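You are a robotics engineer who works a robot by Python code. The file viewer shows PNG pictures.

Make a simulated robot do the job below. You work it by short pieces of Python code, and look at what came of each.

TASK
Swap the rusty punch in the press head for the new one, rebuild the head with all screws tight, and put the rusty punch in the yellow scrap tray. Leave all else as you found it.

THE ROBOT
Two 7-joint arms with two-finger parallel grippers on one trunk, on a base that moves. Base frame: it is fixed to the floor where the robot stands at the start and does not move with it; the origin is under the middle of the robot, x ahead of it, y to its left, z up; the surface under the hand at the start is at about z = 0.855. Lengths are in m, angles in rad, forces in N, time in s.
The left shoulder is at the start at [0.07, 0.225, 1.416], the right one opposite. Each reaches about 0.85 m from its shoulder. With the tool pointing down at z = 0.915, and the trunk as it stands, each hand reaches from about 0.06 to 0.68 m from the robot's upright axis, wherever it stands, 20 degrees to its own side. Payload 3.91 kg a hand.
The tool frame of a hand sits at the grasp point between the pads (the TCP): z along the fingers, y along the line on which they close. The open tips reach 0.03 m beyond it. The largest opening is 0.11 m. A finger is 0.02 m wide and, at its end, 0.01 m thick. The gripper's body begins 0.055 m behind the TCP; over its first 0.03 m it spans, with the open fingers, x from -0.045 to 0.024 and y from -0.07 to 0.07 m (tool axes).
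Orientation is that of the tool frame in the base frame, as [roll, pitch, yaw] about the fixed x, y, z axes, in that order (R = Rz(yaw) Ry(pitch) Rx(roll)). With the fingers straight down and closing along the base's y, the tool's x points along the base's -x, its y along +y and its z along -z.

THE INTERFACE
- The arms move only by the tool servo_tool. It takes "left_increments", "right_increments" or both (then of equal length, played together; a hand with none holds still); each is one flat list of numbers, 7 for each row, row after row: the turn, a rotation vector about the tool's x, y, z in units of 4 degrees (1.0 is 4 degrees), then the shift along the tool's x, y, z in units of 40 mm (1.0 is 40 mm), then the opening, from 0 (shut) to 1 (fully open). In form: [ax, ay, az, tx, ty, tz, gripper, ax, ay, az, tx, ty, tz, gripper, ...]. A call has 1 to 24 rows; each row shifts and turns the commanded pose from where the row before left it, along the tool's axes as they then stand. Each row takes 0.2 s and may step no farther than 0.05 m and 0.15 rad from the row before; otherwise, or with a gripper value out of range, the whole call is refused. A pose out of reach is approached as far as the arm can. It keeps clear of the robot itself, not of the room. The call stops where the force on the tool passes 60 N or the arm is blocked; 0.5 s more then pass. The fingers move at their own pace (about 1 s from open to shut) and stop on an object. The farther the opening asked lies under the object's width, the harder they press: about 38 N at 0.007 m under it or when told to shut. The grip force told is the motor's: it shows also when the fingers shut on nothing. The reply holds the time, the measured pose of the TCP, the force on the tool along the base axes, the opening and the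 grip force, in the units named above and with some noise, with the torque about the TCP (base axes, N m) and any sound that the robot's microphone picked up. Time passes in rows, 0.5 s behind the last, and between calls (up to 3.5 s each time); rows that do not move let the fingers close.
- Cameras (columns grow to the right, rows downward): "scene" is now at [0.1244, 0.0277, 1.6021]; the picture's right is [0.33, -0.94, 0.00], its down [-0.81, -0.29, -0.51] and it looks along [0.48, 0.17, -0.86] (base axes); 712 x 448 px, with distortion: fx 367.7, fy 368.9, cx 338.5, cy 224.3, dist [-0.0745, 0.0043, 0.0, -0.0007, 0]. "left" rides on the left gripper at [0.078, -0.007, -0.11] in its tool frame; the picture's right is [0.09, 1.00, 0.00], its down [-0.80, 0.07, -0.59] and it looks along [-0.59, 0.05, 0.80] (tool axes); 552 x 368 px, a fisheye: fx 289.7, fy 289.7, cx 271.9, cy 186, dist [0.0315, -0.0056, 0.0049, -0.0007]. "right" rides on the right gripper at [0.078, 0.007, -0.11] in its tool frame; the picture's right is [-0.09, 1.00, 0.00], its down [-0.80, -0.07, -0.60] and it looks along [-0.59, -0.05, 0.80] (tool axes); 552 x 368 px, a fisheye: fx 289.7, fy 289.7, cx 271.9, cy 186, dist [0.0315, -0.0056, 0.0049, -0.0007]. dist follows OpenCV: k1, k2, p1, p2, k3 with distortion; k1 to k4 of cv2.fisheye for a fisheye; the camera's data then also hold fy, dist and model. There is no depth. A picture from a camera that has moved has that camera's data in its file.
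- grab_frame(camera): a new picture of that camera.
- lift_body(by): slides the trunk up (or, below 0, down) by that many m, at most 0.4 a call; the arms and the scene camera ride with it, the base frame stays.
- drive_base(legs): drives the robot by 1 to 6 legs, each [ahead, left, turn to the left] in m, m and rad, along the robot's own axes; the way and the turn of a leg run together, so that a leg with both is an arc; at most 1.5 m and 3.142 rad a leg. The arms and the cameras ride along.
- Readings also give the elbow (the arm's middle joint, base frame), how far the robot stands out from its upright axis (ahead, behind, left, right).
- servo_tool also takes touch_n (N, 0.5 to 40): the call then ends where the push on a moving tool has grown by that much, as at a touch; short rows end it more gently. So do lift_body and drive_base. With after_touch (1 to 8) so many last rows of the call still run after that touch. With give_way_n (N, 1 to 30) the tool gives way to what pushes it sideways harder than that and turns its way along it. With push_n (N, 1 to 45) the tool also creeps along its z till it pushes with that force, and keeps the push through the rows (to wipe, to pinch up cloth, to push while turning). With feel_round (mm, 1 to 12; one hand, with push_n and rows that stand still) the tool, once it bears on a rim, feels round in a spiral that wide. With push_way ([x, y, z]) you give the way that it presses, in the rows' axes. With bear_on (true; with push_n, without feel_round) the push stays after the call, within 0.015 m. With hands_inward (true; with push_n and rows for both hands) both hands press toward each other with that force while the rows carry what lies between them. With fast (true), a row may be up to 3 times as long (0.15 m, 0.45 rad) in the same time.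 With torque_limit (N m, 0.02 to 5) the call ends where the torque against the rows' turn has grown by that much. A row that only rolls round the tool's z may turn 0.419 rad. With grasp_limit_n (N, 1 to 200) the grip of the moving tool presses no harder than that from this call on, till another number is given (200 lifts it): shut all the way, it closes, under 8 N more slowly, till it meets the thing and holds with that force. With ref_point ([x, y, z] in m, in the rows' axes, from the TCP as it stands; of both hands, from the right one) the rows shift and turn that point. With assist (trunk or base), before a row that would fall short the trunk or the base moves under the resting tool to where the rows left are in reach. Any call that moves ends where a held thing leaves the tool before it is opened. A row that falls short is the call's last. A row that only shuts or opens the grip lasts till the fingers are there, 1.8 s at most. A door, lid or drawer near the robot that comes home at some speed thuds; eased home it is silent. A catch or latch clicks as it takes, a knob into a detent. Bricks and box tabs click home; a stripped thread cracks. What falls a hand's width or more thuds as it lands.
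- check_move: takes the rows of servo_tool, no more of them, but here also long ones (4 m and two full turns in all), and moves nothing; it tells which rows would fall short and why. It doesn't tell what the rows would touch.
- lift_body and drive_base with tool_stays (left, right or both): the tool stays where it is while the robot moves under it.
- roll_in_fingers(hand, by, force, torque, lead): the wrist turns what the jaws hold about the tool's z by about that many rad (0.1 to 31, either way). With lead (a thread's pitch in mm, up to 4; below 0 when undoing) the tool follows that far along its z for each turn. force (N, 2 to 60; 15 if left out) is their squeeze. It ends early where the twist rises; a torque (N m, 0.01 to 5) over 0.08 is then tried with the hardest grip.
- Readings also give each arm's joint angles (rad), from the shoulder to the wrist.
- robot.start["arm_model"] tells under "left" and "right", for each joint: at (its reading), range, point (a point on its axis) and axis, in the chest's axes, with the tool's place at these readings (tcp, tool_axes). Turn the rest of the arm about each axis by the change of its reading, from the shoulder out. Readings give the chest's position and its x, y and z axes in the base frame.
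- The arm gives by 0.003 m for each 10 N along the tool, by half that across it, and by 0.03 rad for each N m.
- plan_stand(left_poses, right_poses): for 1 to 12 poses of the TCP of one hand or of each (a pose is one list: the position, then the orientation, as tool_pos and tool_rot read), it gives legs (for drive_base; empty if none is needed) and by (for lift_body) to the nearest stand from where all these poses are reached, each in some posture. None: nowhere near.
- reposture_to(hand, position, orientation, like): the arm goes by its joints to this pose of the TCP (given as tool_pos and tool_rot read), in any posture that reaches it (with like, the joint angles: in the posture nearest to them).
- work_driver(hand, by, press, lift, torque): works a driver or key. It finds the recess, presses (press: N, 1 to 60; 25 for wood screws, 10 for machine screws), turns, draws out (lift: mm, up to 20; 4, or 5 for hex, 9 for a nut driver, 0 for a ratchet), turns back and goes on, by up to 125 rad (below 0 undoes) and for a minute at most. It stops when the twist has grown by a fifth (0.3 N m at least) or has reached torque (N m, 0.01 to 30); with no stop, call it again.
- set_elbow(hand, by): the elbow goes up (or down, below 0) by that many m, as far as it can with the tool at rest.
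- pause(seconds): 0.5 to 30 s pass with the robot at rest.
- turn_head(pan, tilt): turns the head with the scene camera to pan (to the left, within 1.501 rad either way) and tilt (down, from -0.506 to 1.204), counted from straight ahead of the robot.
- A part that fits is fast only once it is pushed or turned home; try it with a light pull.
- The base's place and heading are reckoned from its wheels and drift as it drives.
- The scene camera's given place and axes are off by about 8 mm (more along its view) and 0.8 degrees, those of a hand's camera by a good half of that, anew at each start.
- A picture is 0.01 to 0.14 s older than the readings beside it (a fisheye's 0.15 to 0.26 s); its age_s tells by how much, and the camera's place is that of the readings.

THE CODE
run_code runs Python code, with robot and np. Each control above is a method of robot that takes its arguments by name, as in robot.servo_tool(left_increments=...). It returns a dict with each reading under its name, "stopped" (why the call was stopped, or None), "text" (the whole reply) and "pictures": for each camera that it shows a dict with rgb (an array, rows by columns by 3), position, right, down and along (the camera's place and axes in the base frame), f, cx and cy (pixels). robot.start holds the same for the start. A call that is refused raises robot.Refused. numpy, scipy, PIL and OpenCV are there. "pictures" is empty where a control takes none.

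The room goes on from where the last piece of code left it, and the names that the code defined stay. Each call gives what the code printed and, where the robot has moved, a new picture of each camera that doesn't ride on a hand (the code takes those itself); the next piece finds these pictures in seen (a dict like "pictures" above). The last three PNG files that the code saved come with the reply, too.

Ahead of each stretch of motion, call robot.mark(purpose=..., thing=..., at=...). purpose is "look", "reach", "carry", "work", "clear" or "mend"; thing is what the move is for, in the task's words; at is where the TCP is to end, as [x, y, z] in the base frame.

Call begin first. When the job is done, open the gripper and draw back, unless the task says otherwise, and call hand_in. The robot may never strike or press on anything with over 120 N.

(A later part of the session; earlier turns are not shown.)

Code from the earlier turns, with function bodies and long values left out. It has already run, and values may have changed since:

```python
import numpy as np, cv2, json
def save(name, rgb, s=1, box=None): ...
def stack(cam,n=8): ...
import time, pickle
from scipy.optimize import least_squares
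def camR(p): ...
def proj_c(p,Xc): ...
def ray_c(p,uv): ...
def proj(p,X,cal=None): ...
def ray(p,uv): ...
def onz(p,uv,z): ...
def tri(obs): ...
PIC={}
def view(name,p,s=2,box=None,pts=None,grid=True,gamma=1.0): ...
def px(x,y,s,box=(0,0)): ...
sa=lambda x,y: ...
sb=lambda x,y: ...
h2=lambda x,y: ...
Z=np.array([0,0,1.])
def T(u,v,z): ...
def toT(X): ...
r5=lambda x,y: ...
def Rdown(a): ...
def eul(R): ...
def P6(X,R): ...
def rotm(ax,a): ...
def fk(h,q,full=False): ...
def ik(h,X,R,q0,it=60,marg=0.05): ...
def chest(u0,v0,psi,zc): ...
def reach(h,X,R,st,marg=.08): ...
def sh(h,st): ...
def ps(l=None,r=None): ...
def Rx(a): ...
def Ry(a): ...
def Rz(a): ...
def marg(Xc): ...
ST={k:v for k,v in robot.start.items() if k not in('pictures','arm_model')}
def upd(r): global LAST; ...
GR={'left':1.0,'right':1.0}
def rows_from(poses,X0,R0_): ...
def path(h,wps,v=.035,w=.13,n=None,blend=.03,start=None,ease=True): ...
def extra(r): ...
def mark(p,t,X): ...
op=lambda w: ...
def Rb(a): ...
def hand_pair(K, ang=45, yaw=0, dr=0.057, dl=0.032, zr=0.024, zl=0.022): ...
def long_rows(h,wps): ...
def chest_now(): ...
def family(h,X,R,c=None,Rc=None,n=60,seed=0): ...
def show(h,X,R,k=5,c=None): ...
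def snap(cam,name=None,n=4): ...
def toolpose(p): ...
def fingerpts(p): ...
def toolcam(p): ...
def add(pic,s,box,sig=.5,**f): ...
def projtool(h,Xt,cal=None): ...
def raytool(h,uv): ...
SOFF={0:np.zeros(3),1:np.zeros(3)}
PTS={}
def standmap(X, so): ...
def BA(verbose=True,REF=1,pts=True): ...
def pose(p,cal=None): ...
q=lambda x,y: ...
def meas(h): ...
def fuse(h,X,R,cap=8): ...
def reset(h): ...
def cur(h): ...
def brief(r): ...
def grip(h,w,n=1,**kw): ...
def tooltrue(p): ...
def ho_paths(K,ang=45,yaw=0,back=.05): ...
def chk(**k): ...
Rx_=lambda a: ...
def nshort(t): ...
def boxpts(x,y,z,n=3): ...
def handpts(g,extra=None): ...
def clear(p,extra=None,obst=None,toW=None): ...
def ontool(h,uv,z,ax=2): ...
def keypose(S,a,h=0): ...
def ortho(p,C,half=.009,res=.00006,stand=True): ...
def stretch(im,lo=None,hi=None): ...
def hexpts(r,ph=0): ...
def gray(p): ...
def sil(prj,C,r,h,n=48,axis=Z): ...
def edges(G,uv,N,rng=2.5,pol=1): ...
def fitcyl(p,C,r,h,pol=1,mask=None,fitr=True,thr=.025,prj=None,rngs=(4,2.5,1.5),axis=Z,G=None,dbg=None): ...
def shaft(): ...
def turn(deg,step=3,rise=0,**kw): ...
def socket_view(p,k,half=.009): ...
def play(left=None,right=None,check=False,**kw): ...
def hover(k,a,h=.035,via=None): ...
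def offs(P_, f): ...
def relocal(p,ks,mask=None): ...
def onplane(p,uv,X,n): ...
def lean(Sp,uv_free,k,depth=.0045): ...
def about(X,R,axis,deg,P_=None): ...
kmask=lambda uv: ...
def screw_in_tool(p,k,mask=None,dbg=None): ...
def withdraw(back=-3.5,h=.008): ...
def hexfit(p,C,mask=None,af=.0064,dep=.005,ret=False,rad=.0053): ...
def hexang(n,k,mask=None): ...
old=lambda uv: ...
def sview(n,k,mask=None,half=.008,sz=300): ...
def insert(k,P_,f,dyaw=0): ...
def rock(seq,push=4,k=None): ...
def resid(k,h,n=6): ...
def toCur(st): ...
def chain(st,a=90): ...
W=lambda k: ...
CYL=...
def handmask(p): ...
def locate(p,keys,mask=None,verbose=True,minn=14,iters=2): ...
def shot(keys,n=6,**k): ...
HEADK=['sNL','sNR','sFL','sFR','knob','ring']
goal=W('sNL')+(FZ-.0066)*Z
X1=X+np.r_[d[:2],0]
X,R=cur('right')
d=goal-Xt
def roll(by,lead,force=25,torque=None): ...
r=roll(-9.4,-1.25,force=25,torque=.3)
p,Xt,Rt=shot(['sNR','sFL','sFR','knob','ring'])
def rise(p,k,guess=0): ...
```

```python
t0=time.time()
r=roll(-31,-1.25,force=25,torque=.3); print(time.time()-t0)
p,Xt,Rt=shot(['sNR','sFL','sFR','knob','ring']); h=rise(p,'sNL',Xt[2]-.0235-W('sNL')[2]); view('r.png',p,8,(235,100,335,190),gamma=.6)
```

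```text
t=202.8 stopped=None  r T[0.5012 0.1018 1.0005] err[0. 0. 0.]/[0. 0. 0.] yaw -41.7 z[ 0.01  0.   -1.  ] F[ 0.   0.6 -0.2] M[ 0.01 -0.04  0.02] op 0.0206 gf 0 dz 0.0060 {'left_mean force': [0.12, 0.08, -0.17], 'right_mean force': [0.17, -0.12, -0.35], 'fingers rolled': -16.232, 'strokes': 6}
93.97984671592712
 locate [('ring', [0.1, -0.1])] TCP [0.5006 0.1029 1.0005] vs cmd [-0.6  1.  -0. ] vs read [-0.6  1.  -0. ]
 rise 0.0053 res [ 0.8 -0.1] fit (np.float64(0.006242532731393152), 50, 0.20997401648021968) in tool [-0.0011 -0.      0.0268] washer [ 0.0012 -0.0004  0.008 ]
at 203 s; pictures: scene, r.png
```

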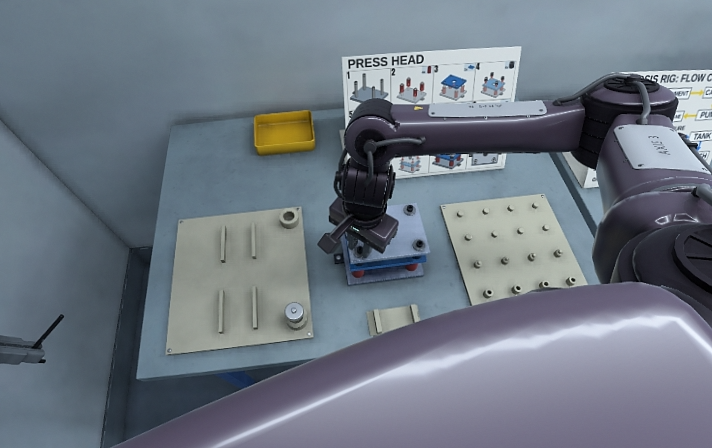

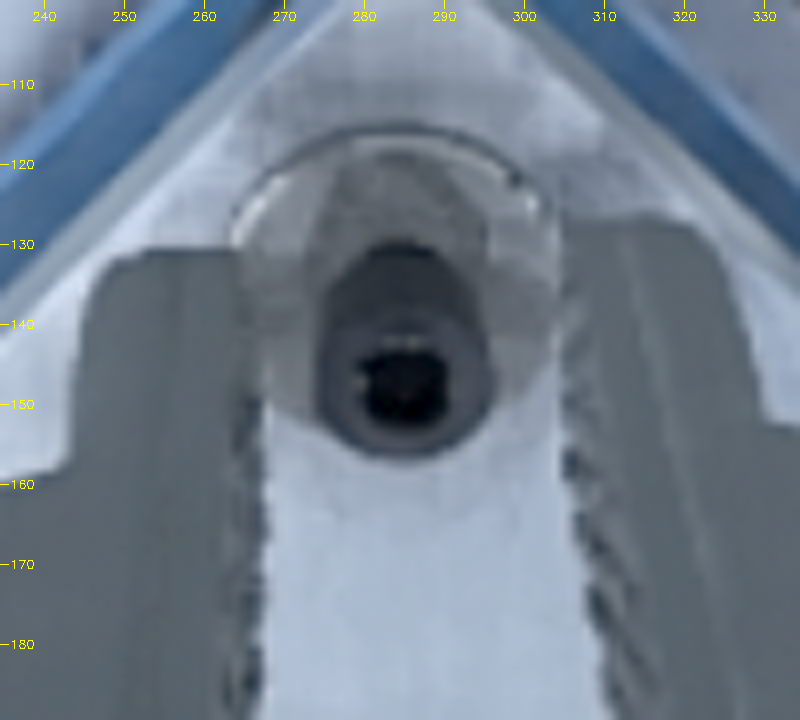

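```python
X,R=cur('right'); goal=W('sNL')+(h+.0212)*Z; d=goal-Xt; print((toT(d)*1e3).round(1))
r=play(right=[(X+d*f_,R,op(.0205)) for f_ in(.5,1)],free=False,quiet=True)
t0=time.time()
r=roll(-31,-1.25,force=25,torque=.3); print(time.time()-t0)
p,Xt,Rt=shot(['sNR','sFL','sFR','knob','ring']); h=rise(p,'sNL',Xt[2]-.0235-W('sNL')[2]); view('r.png',p,8,(235,90,335,190),gamma=.6)
```

```text
[ 1.1 -0.7 -5.6]
t=231.9 stopped=it has come off its thread and is still held  r T[0.5024 0.1009 1.0013] err[0. 0. 0.]/[0. 0. 0.] yaw -41.6 z[ 0.005 -0.002 -1.   ] F[-0.5 -0.6  0.3] M[ 0.01 -0.    0.  ] op 0.0118 gf 23 dz 0.0065 {'fingers rolled': -6.283, 'strokes': 3}
26.740949869155884
 locate [('sFL', [-0.2, -0.3]), ('ring', [0.2, 0.0])] TCP [0.5016 0.1026 1.0007] vs cmd [-0.8  1.7 -0.6] vs read [-0.8  1.7 -0.6]
 rise 0.0098 res [-0.6  0. ] fit (np.float64(0.007067761523088523), 16, 0.07808117025017403) in tool [-0.0003 -0.0003  0.0225] washer None
at 232 s; pictures: scene, r.png
```

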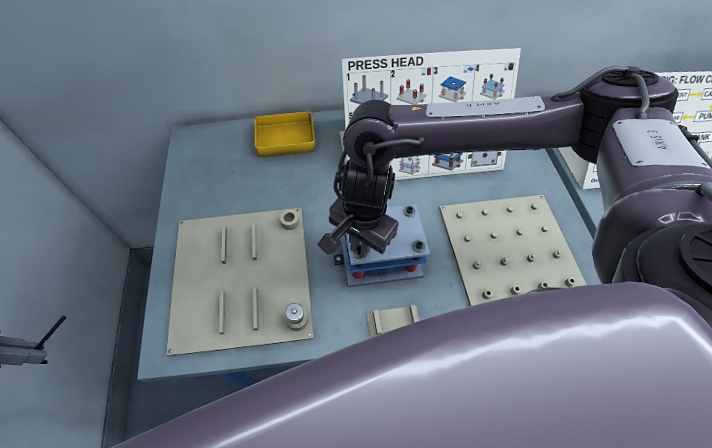

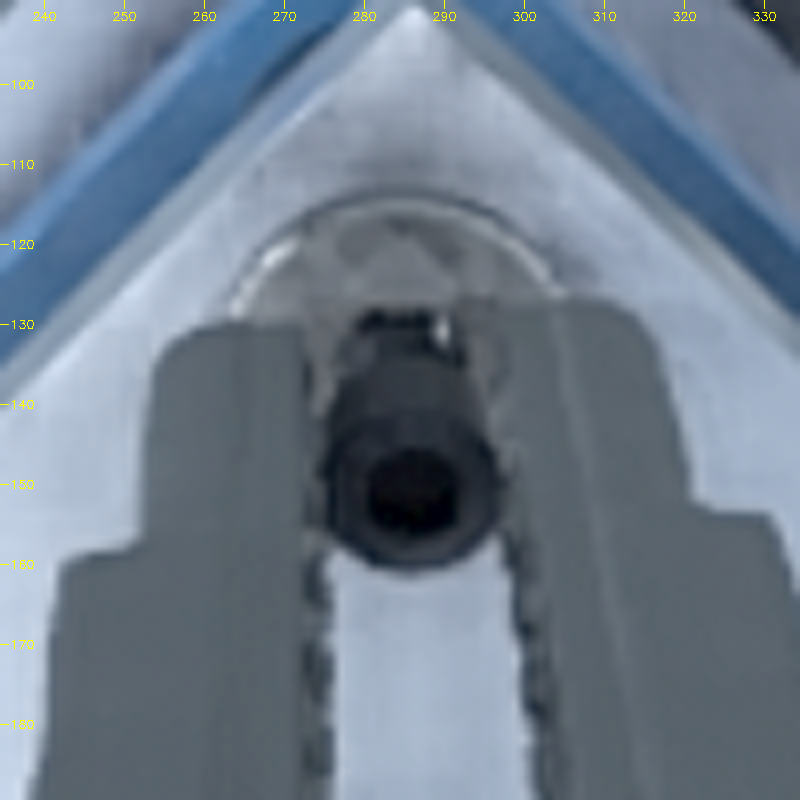

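```python
GR['right']=0
X,R=cur('right'); mark('carry','screw',W('s1')+.03*Z)
r=play(right=[(X+.0025*i*Z,R,0) for i in range(1,10)],touch_n=6,free=False,grasp_limit_n=25)
p,Xt,Rt=shot(['sNR','sFL','sFR','knob','ring'],n=12); view('r.png',p,10,(245,85,325,175),gamma=.6,pts=np.vstack([proj(p,W('sNL')-np.outer([.008,.011,.019],Z)),projtool('right',np.outer([.0225,.0305,.0425,.0465,.0505],[0,0,1]))]))
s=snap('scene',n=8); view('s.png',s,12,(335,215,395,275),gamma=.7)
```

```text
t=234.2 stopped=None
 l T[0.3387 0.6382 1.0783] err[-1.2  0.6 -0.7]/[ 0. -0. -0.] yaw -51.6 z[ 0.101 -0.326 -0.94 ] F[ 0.1 -0.  -0.3] M[ 0.03 -0.02 -0.04] op 0.0047 gf 38
 r T[0.5011 0.1007 1.0238] err[-1.3 -0.2  0. ]/[0. 0. 0.] yaw -41.6 z[ 0.005 -0.002 -1.   ] F[-0.5 -0.1 -0.8] M[ 0.   -0.02 -0.04] op 0.0118 gf 22 {"right joints allow a turn about the tool's z of": [5.585, -0.349]}
 locate [('sNR', [0.1, -0.2]), ('sFL', [-0.2, 0.0]), ('ring', [0.1, -0.0])] TCP [0.5007 0.1022 1.0233] vs cmd [-1.7  1.3 -0.5] vs read [-0.4  1.5 -0.5]
at 234 s; pictures: scene, r.png, s.png
```

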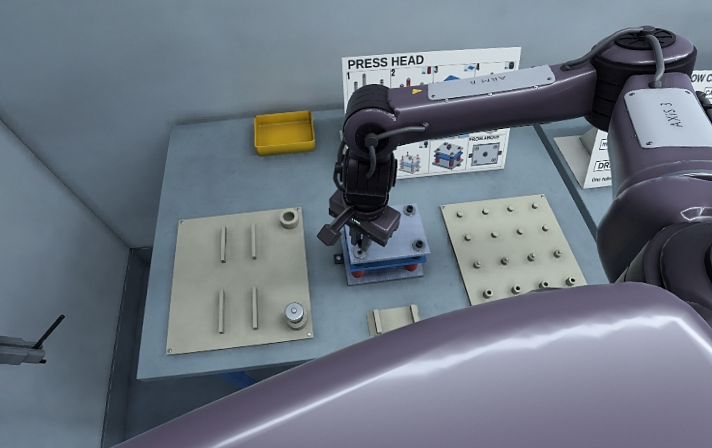

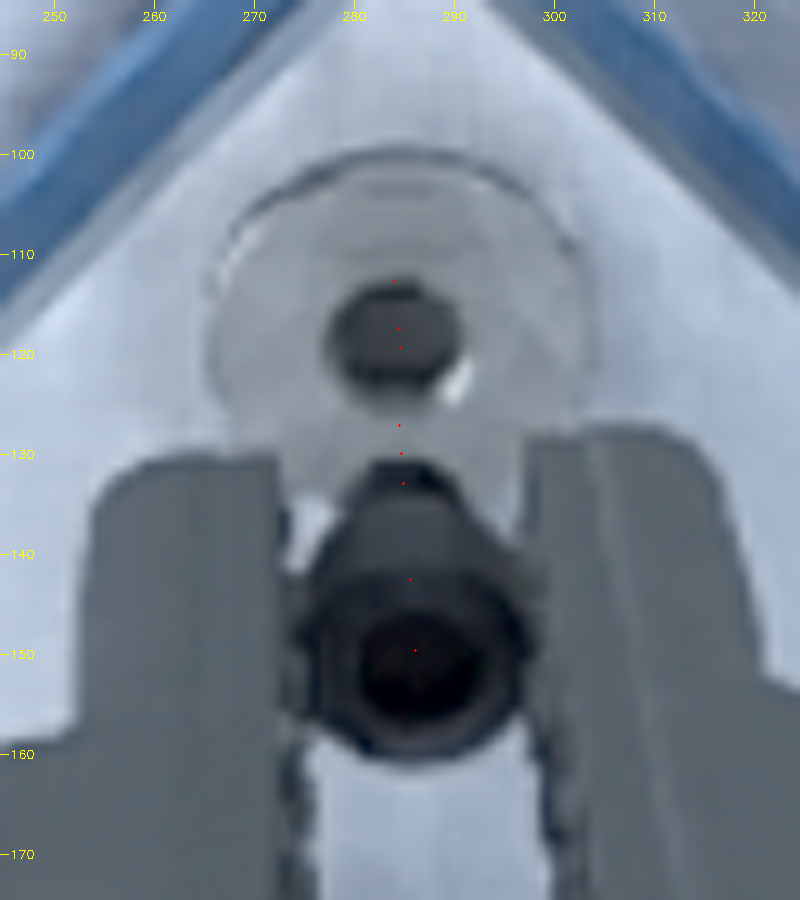

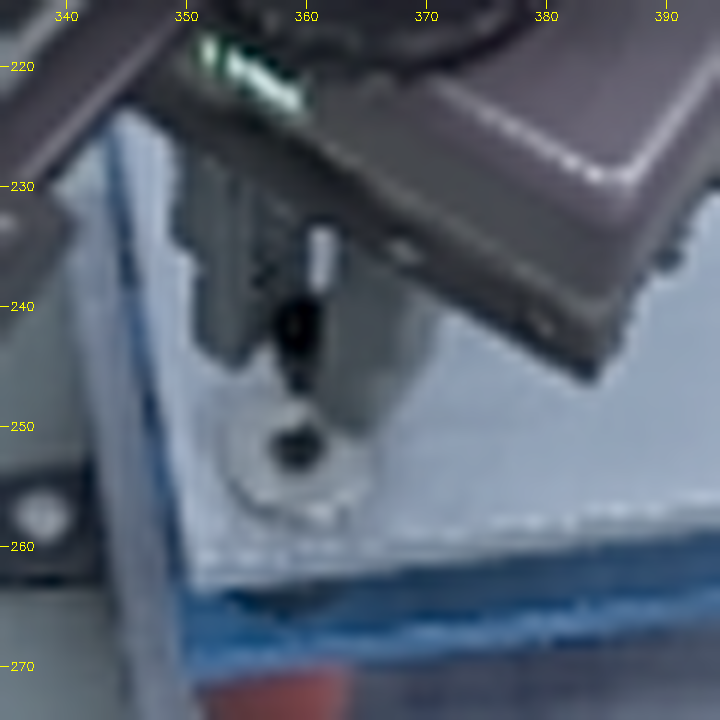

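```python
SCREW=np.array([[0,0,.041]])
def fly(wps,extra=None,v=.04,w=.135,minc=.012,skip=(1,1),obst=None,**kw):
    p=path('right',wps,v=v,w=w); ok,t=chk(right=p)
    c=clear(p[skip[0]:len(p)-skip[1]],extra,obst)
    bad={k:x for k,x in c.items() if x[0]<minc}
    if not ok or bad: print('NOT RUN',t,c); return None
    return play(right=p,quiet=True,**kw)
X,R=cur('right'); SY=215
Xh=W('s1')+(.029+.033)*Z
r=fly([(np.r_[X[:2],1.045],None,0),(np.r_[W('s1')[:2]*.7+X[:2]*.3,1.04],Rdown(240),0),(Xh+.035*Z,Rdown(SY),0),(Xh,)],SCREW,skip=(1,0))
print(brief(r),ST['right_joint angles'])
MATK=['s1','s2','s3','s4']
p,Xt,Rt=shot(MATK); view('r.png',p,2.5,pts=proj(p,np.array([W(k) for k in PTS]))); view('a.png',p,10,(245,85,325,175),gamma=.8,pts=proj(p,W('s1')))
print(fitcyl(p,W('s1'),.0045,0))
```

```text
t=238.6 stopped=None
 l T[0.3392 0.6369 1.0786] err[-0.7 -0.8 -0.4]/[ 0.1  0.  -0. ] yaw -51.6 z[ 0.1   -0.324 -0.941] F[ 0.7 -0.9 -0.9] M[ 0.02 -0.01  0.02] op 0.0047 gf 38
 r T[ 0.4135 -0.1645  0.9348] err[-1.   1.4 -0.1]/[ 0.2  0.  -0. ] yaw -145.1 z[-0.002  0.006 -1.   ] F[0.4 0.1 0.5] M[-0.01 -0.02 -0.01] op 0.0118 gf 23 [1.07, 1.646, -1.97, 1.988, -0.702, -0.286, -1.679]
 locate [('s1', [-0.0, -0.1]), ('s2', [0.2, -0.0]), ('s3', [-0.2, 0.2])] TCP [ 0.4144 -0.164   0.9349] vs cmd [-0.1  2.  -0. ] vs read [0.9 0.6 0.1]
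(array([ 0.4476, -0.0153,  0.873 ]), np.float64(0.004627973319925423), 48, 0.22233733304646655)
at 239 s; pictures: scene, r.png, a.png
```

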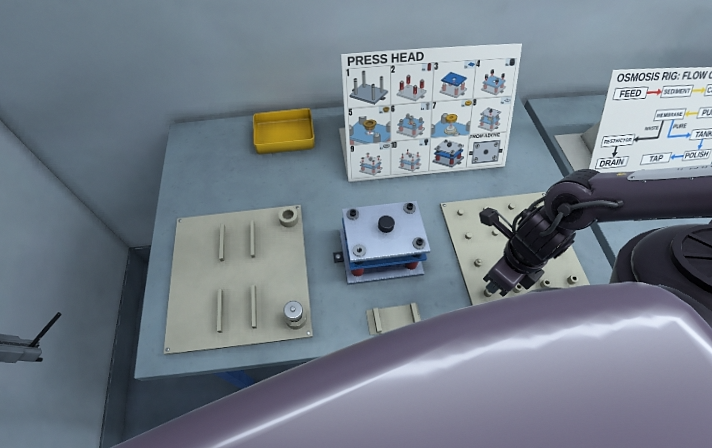

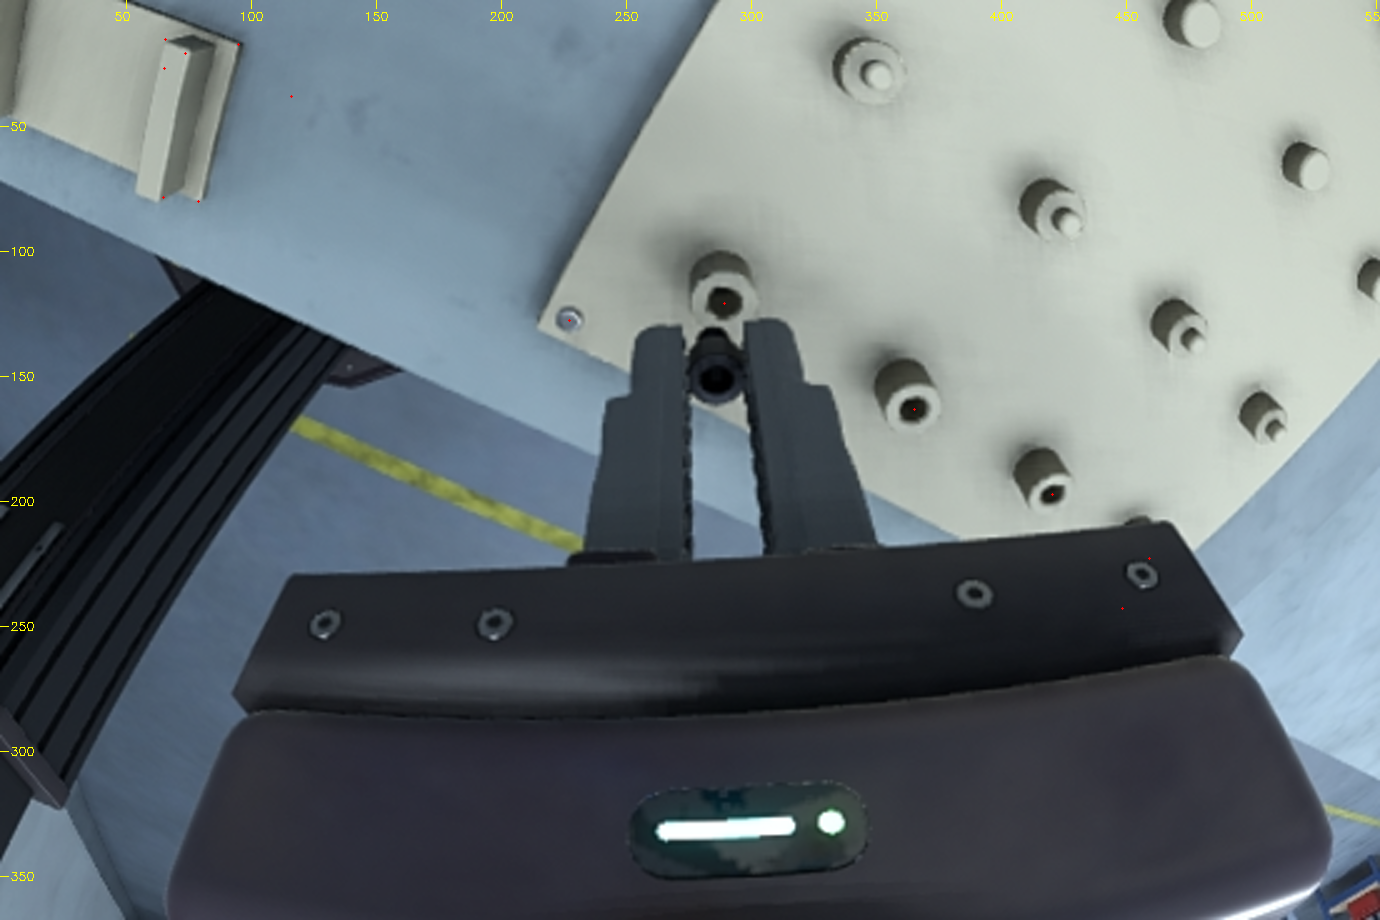

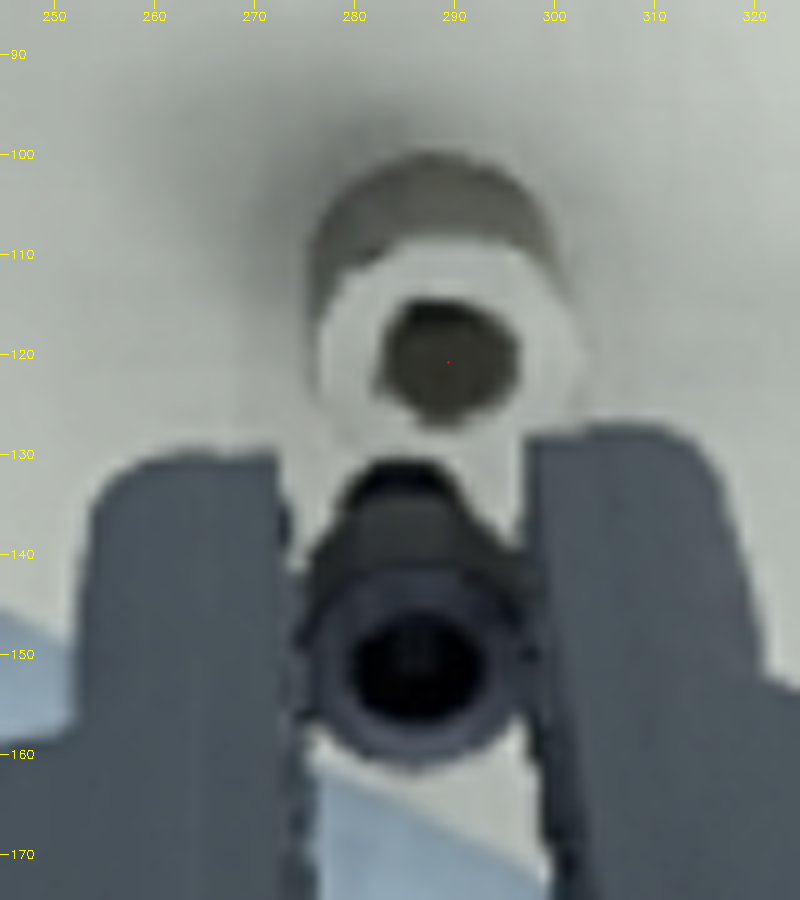

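```python
def descend(goal,Pt,keys,Xt,Rt,h1=.003,extra=.004,touch=4,tol=.0005,mask=None,g=None,step=.0015,verbose=True):
    """bring tool point Pt to 'goal' from above: to h1 over it, look, correct, then feed with a touch stop. returns located pose"""
    X,R=cur('right'); g=GR['right'] if g is None else g
    d=goal+h1*Z-(Xt+Rt@Pt); Xg=X+d
    play(right=path('right',[(np.r_[Xg[:2],max(Xg[2]+.45*abs(d[2]),Xg[2]+.002)],R,g),(Xg,)],v=.011,blend=.005),free=False,quiet=True)
    p,Xt,Rt=shot(keys,mask=mask,verbose=verbose); e=goal-(Xt+Rt@Pt); print(' left to go',(toT(e)*1e3).round(1),'F',ST['right_force'])
    if np.linalg.norm(e[:2])>.0011:
        X,R=cur('right'); Xg=X+np.r_[e[:2],min(0,max(-.001,e[2]+.0015))]
        play(right=[((X+Xg)/2,R,g),(Xg,R,g)],free=False,quiet=True)
        p,Xt,Rt=shot(keys,mask=mask,verbose=verbose); e=goal-(Xt+Rt@Pt); print(' left to go',(toT(e)*1e3).round(1))
    return p,Xt,Rt,e
def feed(e,dist,touch=4,step=.0015,g=None,**kw):
    X,R=cur('right'); g=GR['right'] if g is None else g; X1=X+np.r_[e[:2],0]; n=int(np.ceil(dist/step))
    r=play(right=[(X1-(dist*i/n if i else .0003)*Z,R,g) for i in range(0,n+1)],touch_n=touch,free=False,quiet=True,**kw)
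    print(' feed',(r['stopped'] or 'no touch')[:18],'F',toT(ST['right_force']).round(1),'went %.4f'%(X[2]-cur('right')[0][2])); return r
STIP=np.array([-.0004,0,.040])
p,Xt,Rt,e=descend(W('s1'),STIP,MATK,Xt,Rt)
view('b.png',p,10,(245,85,325,175),gamma=.8,pts=proj(p,W('s1')))
r=feed(e,-e[2]+.0115)
p,Xt,Rt=shot(MATK); print('tip depth %.4f'%(W('s1')-Xt-Rt@STIP)[2]); view('a.png',p,10,(245,85,325,175),gamma=.8,pts=proj(p,W('s1')))
```

```text
locate [('s1', [0.1, -0.3]), ('s2', [-0.0, 0.1])] TCP [ 0.416  -0.1665  0.9151] vs cmd [ 0.2  2.7 -0.9] vs read [-0.1  0.7 -1.3]
 left to go [-0.3 -0.8 -2.1] F [-0.2, -0.1, -0.1]
 feed stopped in row 11  F [-0.6 -0.8  0.9] went 0.0122
 locate [('s2', [-0.1, -0.1])] TCP [ 0.4152 -0.1667  0.9044] vs cmd [-0.4  3.3  0.5] vs read [1.3 1.9 0.5]
tip depth 0.0087
at 243 s; pictures: scene, b.png, a.png
```

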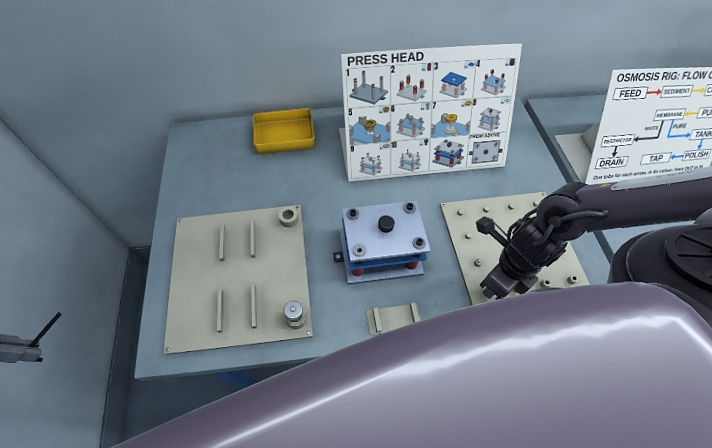

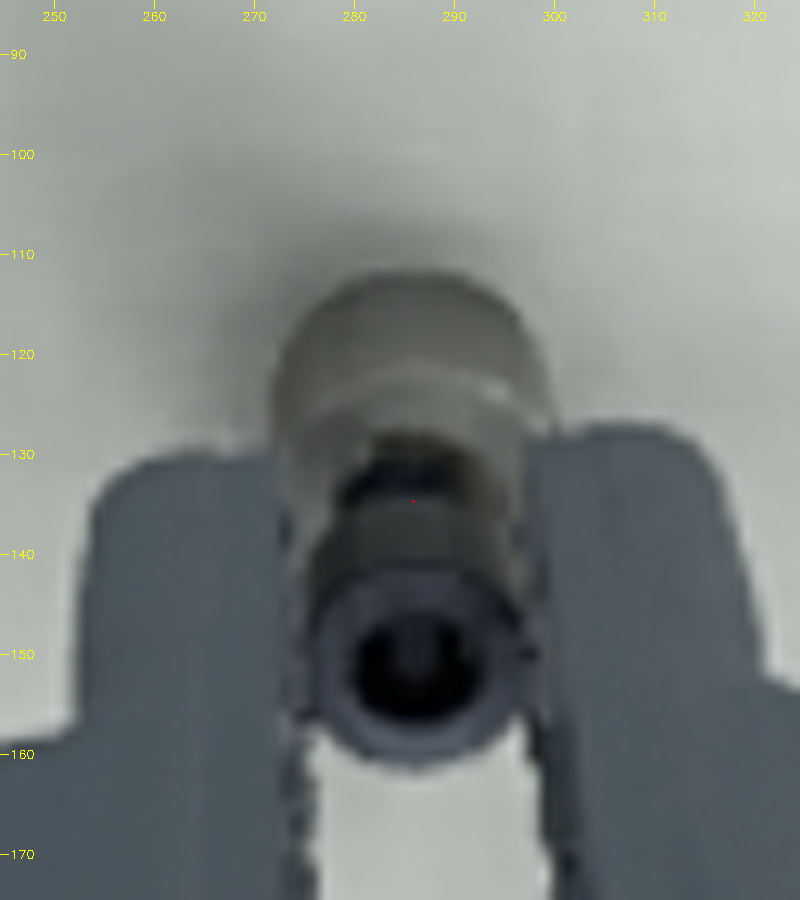

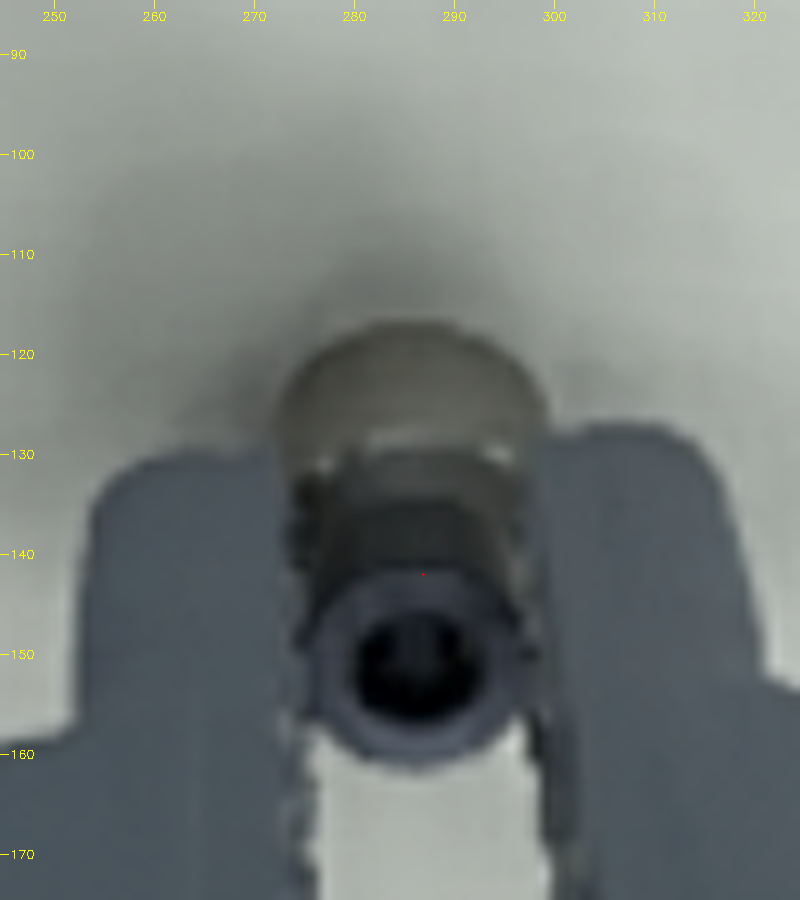

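```python
OUT=set(['NL'])
def headkeys(excl=()): return [k for k in HEADK if k[1:] not in OUT and k not in excl]+['s1_'][:0]+[s for s in MATK if s not in FULL]
FULL={'s1'}
def to_screw(k,yaw=120):
    X,R=cur('right'); mark('clear','screw',X+.05*Z)
    play(right=[(X,R,op(.018)),(X+.001*Z,R,op(.021))],free=False,quiet=True)
    Xh=W('s'+k)+(.0237+.028)*Z; mark('reach','screw',Xh-.028*Z)
    r=fly([(X+.05*Z,R,op(.022)),(np.r_[(X[:2]*.65+Xh[:2]*.35),1.04],Rdown((yaw+215)/2)),(np.r_[Xh[:2],1.042],Rdown(yaw)),(Xh,)],skip=(3,0))
    return r
def on_screw(k):
    p,Xt,Rt=shot(headkeys())
    p,Xt,Rt,e=descend(W('s'+k),np.array([0,0,.0237]),headkeys(),Xt,Rt,h1=.002,g=op(.021))
    X,R=cur('right'); play(right=[(X+e*f_,R,op(.019)) for f_ in(.5,1)],free=False,quiet=True)
    p,Xt,Rt=shot(headkeys(),verbose=False); print(' screw in tool',Rt.T@(W('s'+k)-Xt),ST['right_force']); return p
def unscrew(k):
    mark('work','screw',cur('right')[0]+.008*Z); tot=0
    for i in range(4):
        r=roll(-31,-1.25,force=25,torque=.3); tot+=-r.get('fingers rolled',0)
        if r['stopped']: break
        p,Xt,Rt=shot(headkeys(['s'+k]),verbose=False); ex=tot/2/np.pi*.00125+.0001
        h=rise(p,'s'+k,ex); print(' expected %.4f'%ex)
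        if abs(h-ex)>.0018: print('rise differs'); return p,False
        d=W('s'+k)+((h+ex)/2+.0212)*Z-Xt; X,R=cur('right')
        play(right=[(X+d*f_,R,op(.0205)) for f_ in(.5,1)],free=False,quiet=True)
    ok=bool(r['stopped']) and 'come off' in r['stopped']
    if ok: GR['right']=0
    p,Xt,Rt=shot(headkeys(['s'+k]),verbose=False); print(' total',tot,'hand over seat %.4f'%(Xt[2]-W('s'+k)[2]))
    return p,ok
r=to_screw('NR')
if r:
    s=snap('scene',n=4); view('s.png',s,5,(330,180,600,320))
    p=on_screw('NR'); view('b.png',p,8,(235,90,335,190),gamma=.6)
    p,ok=unscrew('NR'); view('r.png',p,8,(235,90,335,190),gamma=.6)
```

```text
locate [('sNR', [-0.1, 0.2]), ('sFL', [0.1, -0.7]), ('sFR', [0.1, -0.6]), ('knob', [-0.4, 1.0]), ('ring', [0.4, 0.4])] TCP [ 0.5026 -0.0164  1.0212] vs cmd [0.3 1.3 1.2] vs read [0.6 1.8 1.5]
 locate [('sNR', [-0.1, 0.1]), ('sFL', [0.5, -0.5]), ('sFR', [0.2, -0.3]), ('knob', [-0.5, 1.2])] TCP [ 0.5015 -0.0174  0.9953] vs cmd [-0.5  1.2  2.4] vs read [ 1.  -0.6  1.8]
 left to go [ 0.8  0.1 -3.2] F [0.2, 0.1, -0.4]
 screw in tool [-0.0001  0.0002  0.0238] [0.9, 0.2, 4.2]
t=321.6 stopped=None  r T[ 0.5015 -0.0181  0.9974] err[0. 0. 0.]/[0. 0. 0.] yaw -59.6 z[ 0.006 -0.009 -1.   ] F[ 0.6 -0.2 -0.4] M[-0.   -0.03 -0.03] op 0.0209 gf 0 dz 0.0060 {'left_mean force': [-0.09, 0.0, -0.15], 'right_mean force': [0.22, 0.52, -0.36], 'fingers rolled': -18.85, 'strokes': 7}
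 rise 0.0038 res [-0.6  0. ] fit (np.float64(0.006218661509552633), 50, 0.11152576239778988) in tool [-0.0005 -0.0002  0.025 ] washer [-0.0024  0.0011  0.008 ]
 expected 0.0039
t=387.7 stopped=it has come off its thread and is still held  r T[ 0.5007 -0.0187  1.004 ] err[0. 0. 0.]/[0. 0. 0.] yaw -69.3 z[ 0.013 -0.006 -1.   ] F[-0.4  0.5 -0.2] M[-0.03  0.02  0.02] op 0.0116 gf 23 dz 0.0089 {'fingers rolled': -15.533, 'strokes': 6}
 total 34.383 hand over seat 0.0352
at 388 s; pictures: scene, s.png, b.png, r.png
```

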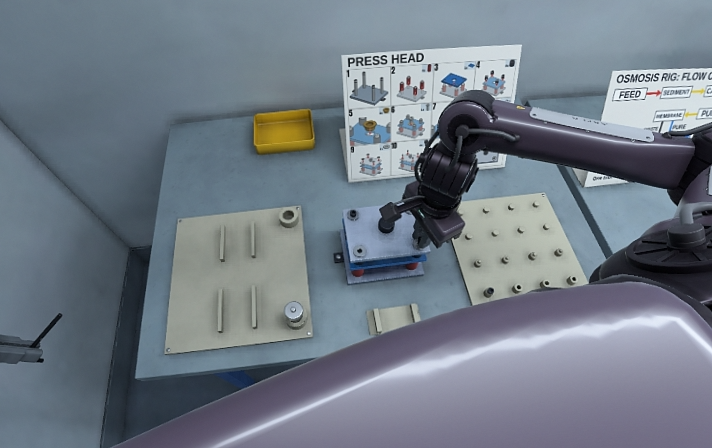

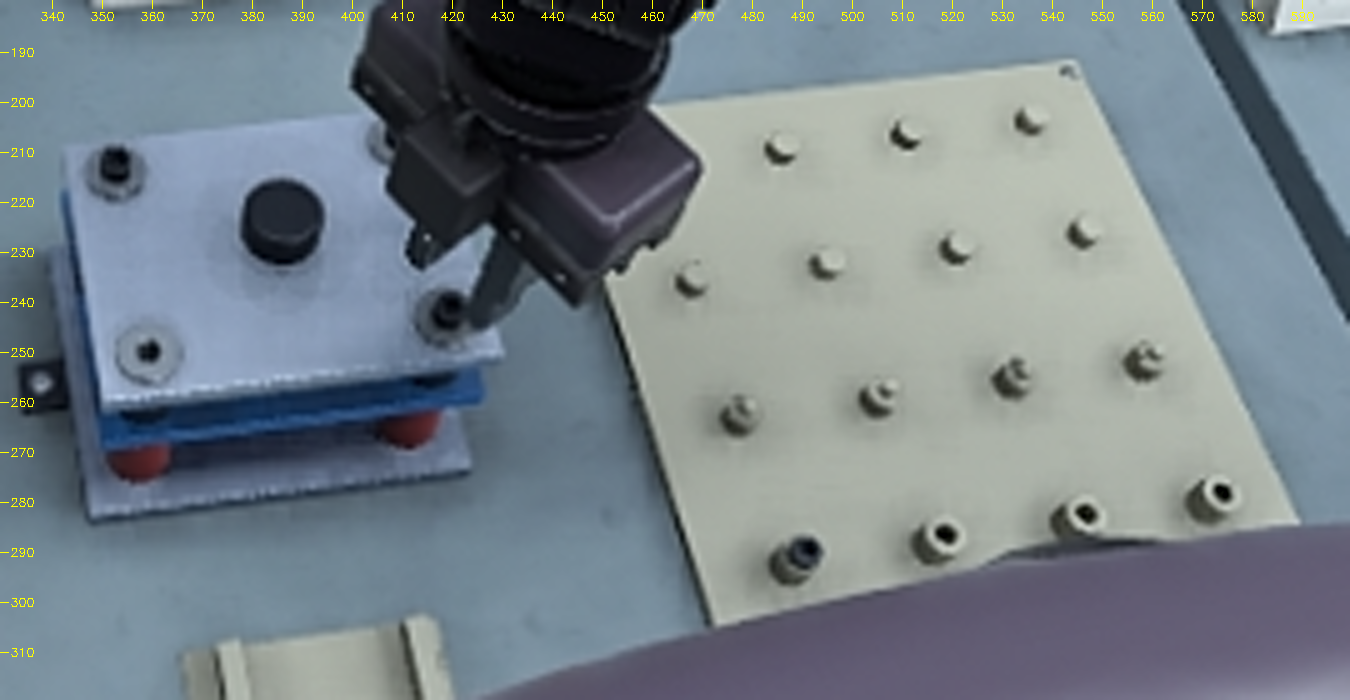

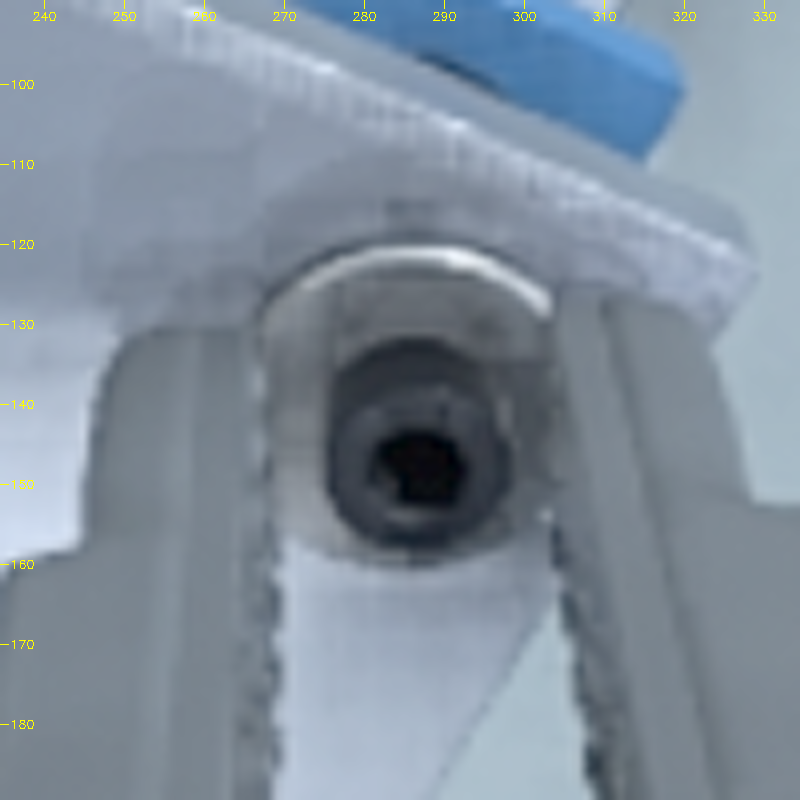

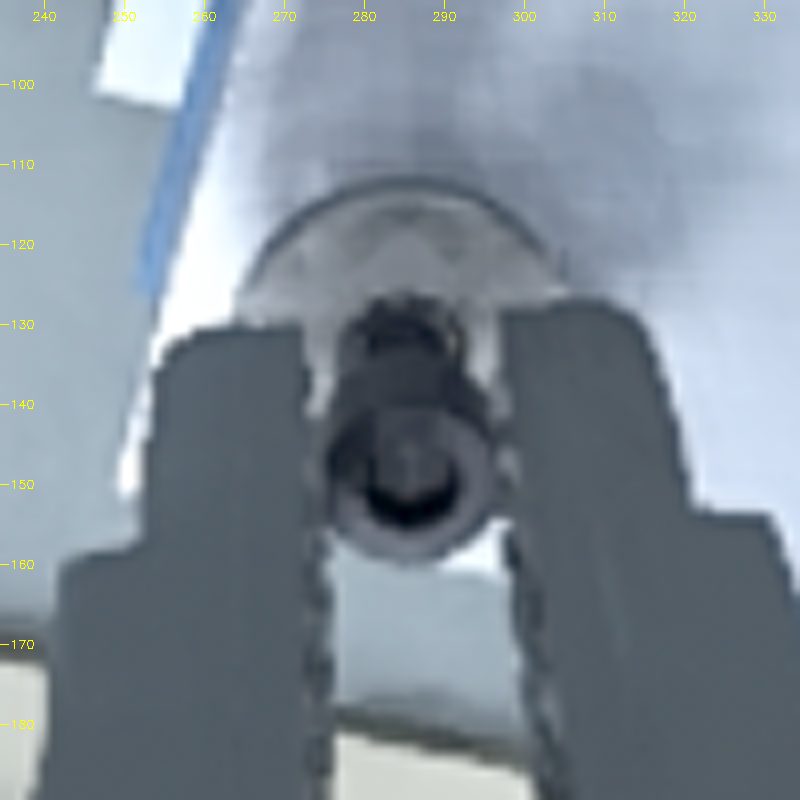

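```python
def inhand(p,z=.0225):
    """screw head top centre in the picture, from the head's far rim"""
    hm=handmask(p); prj=lambda X:projtool('right',X)
    f=fitcyl(p,np.array([0,0,z]),.0064,.008,prj=prj,axis=np.array([0,0,-1.]),fitr=False,mask=lambda uv:hm(uv)|(uv[:,1]<148),rngs=(3,2,1.5))
    return None if f is None else (projtool('right',f[0])[0],f[0],f[2:])
def store(k,s):
    X,R=cur('right'); mark('carry','screw',W(s)+.031*Z)
    r=play(right=[(X+.0025*i*Z,R,0) for i in range(1,5)],touch_n=6,free=False,quiet=True)
    if r['stopped']: print(brief(r)); return None
    X,R=cur('right'); Xh=W(s)+.062*Z
    r=fly([(np.r_[X[:2],1.045],None,0),(np.r_[W(s)[:2]*.7+X[:2]*.3,1.04],Rdown(235),0),(Xh+.035*Z,Rdown(SY),0),(Xh,)],SCREW,skip=(3,0))
    if not r: return None
    OUT.add(k); keys=[m for m in MATK if m not in FULL]+['h'+m for m in FULL]+WPK
    p,Xt,Rt=shot(keys); ih=inhand(p); print(' in hand',ih)
    tip=np.array([ih[1][0],ih[1][1],.041]) if ih else np.array([0,0,.041])
    p,Xt,Rt,e=descend(W(s),tip,keys,Xt,Rt)
    view('b.png',p,8,(235,90,335,190),gamma=.8,pts=proj(p,W(s)))
    r=feed(e,-e[2]+.0125)
    p,Xt,Rt=shot(keys); dep=(W(s)-Xt-Rt@tip)[2]; print('tip depth %.4f'%dep); view('a.png',p,8,(235,90,335,190),gamma=.8,pts=proj(p,W(s)))
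    if dep>.006: FULL.add(s)
    return dep
for s in MATK: PTS['h'+s]=PTS[s]+.008*Z; CYL['h'+s]=(.0064,.008,1)
WPK=[]
print(inhand(PIC[[n for n in PIC][-1]]))
dep=store('NR','s2')
```

```text
(array([285.5682, 150.0008]), array([-0.0002, -0.0003,  0.0225]), (14, 0.07420465722400112))
 locate [('s2', [-0.2, -0.1]), ('s3', [-0.4, 0.1]), ('s4', [0.1, 0.7]), ('hs1', [0.4, -0.4])] TCP [ 0.4164 -0.2302  0.9331] vs cmd [ 0.8  2.1 -1.4] vs read [ 1.2  1.7 -0.8]
 in hand (array([285.9169, 149.9529]), array([-0.0002, -0.0001,  0.0225]), (13, 0.09438059164362439))
 locate [('s2', [-0.7, 0.3]), ('s3', [-0.1, 0.3]), ('s4', [0.9, 0.1]), ('hs1', [0.2, -0.9])] TCP [ 0.4166 -0.2318  0.9202] vs cmd [1.3 2.7 1.8] vs read [-0.   3.6  1.7]
 left to go [-0.4 -0.7 -6.2] F [-0.5, 0.8, 0.0]
 feed stopped in row 14  F [0.5 0.4 1.2] went 0.0139
 locate [('s3', [-0.2, 0.6]), ('hs1', [0.1, -0.5])] TCP [ 0.4157 -0.2317  0.9041] vs cmd [ 0.9  3.6 -0.4] vs read [ 0.8  2.4 -0.4]
tip depth 0.0099
at 396 s; pictures: scene, b.png, a.png
```

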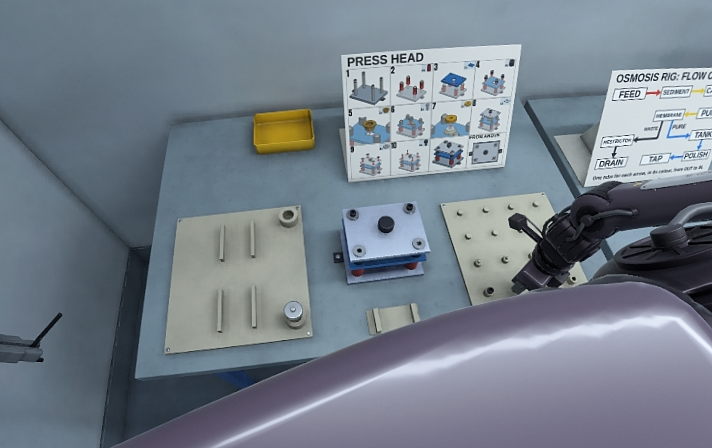

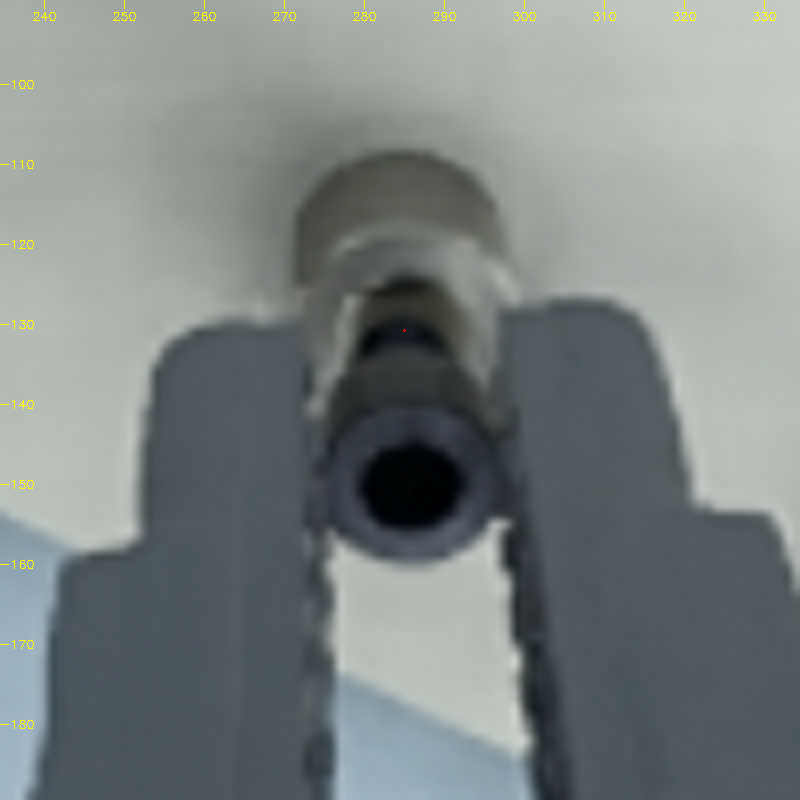

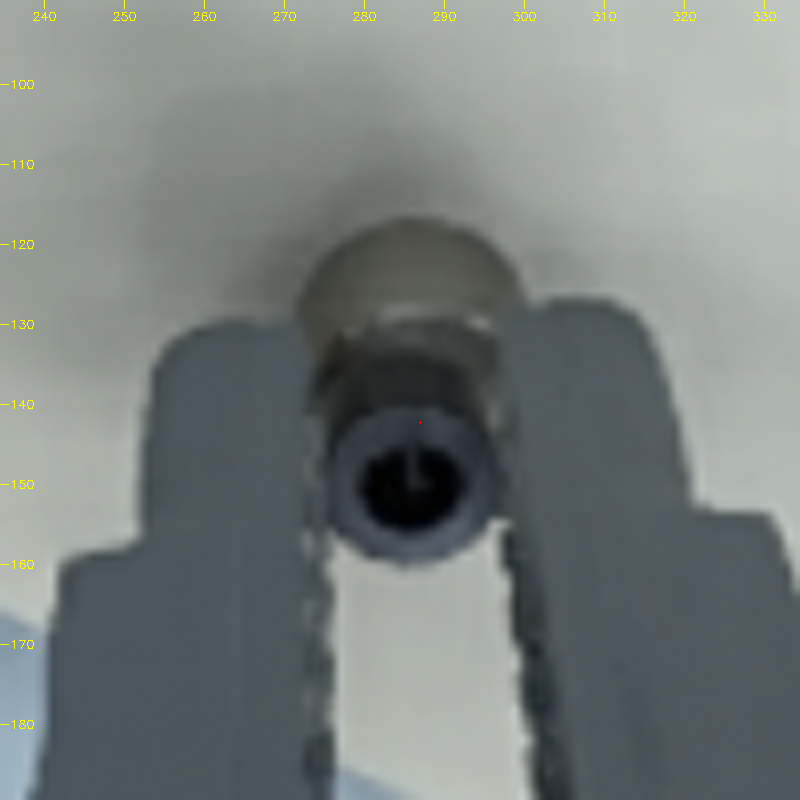

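```python
def on_screw(k):
    p,Xt,Rt=shot(headkeys())
    p,Xt,Rt,e=descend(W('s'+k),np.array([0,0,.0248]),headkeys(),Xt,Rt,h1=.0015,g=op(.021))
    X,R=cur('right'); play(right=[(X+e*f_,R,op(.019)) for f_ in(.5,1)],free=False,quiet=True)
    p,Xt,Rt=shot(headkeys(),verbose=False); print(' screw in tool',Rt.T@(W('s'+k)-Xt),ST['right_force']); return p
r=to_screw('FL')
if r:
    s=snap('scene',n=4); view('s.png',s,5,(330,180,600,320))
    p=on_screw('FL'); view('b.png',p,8,(235,90,335,190),gamma=.6)
    p,ok=unscrew('FL'); view('r.png',p,8,(235,90,335,190),gamma=.6)
```

```text
locate [('sFL', [-0.8, -0.7]), ('knob', [0.3, 0.3]), ('ring', [0.2, 0.3])] TCP [0.5863 0.103  1.0234] vs cmd [0.3 0.8 3.5] vs read [-0.8  1.6  3.4]
 locate [('sFL', [-0.7, -1.3]), ('knob', [0.2, 0.2]), ('ring', [0.8, 0.7])] TCP [0.5857 0.1018 0.9922] vs cmd [0.7 0.  1.2] vs read [-1.2  0.9  0.4]
 left to go [-0.4  0.8  0.7] F [-0.7, 0.2, 0.5]
 screw in tool [-0.0011  0.0008  0.0243] [1.0, 0.3, -0.2]
t=475.8 stopped=None  r T[0.5843 0.1011 0.9985] err[0. 0. 0.]/[0. 0. 0.] yaw -40.5 z[-0.001 -0.008 -1.   ] F[-1.4 -0.2  0.1] M[-0.01  0.01  0.  ] op 0.0208 gf 0 dz 0.0067 {'left_mean force': [-0.15, 0.26, -0.22], 'right_mean force': [0.5, -0.31, -0.21], 'fingers rolled': -19.199, 'strokes': 7}
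 rise 0.0044 res [ 0.9 -0.1] fit (np.float64(0.0063046392429644505), 50, 0.1347823397729242) in tool [-0.0008  0.0002  0.0247] washer [ 0.0017 -0.0002  0.008 ]
 expected 0.0039
t=541.6 stopped=it has come off its thread and is still held  r T[0.5859 0.102  1.003 ] err[0. 0. 0.]/[0. 0. 0.] yaw -50.4 z[-0.003 -0.019 -1.   ] F[-1.2 -0.2  0.2] M[-0.06  0.02 -0.04] op 0.0119 gf 22 dz 0.0096 {'fingers rolled': -15.533, 'strokes': 6}
 total 34.732 hand over seat 0.0351
at 542 s; pictures: scene, s.png, b.png, r.png
```

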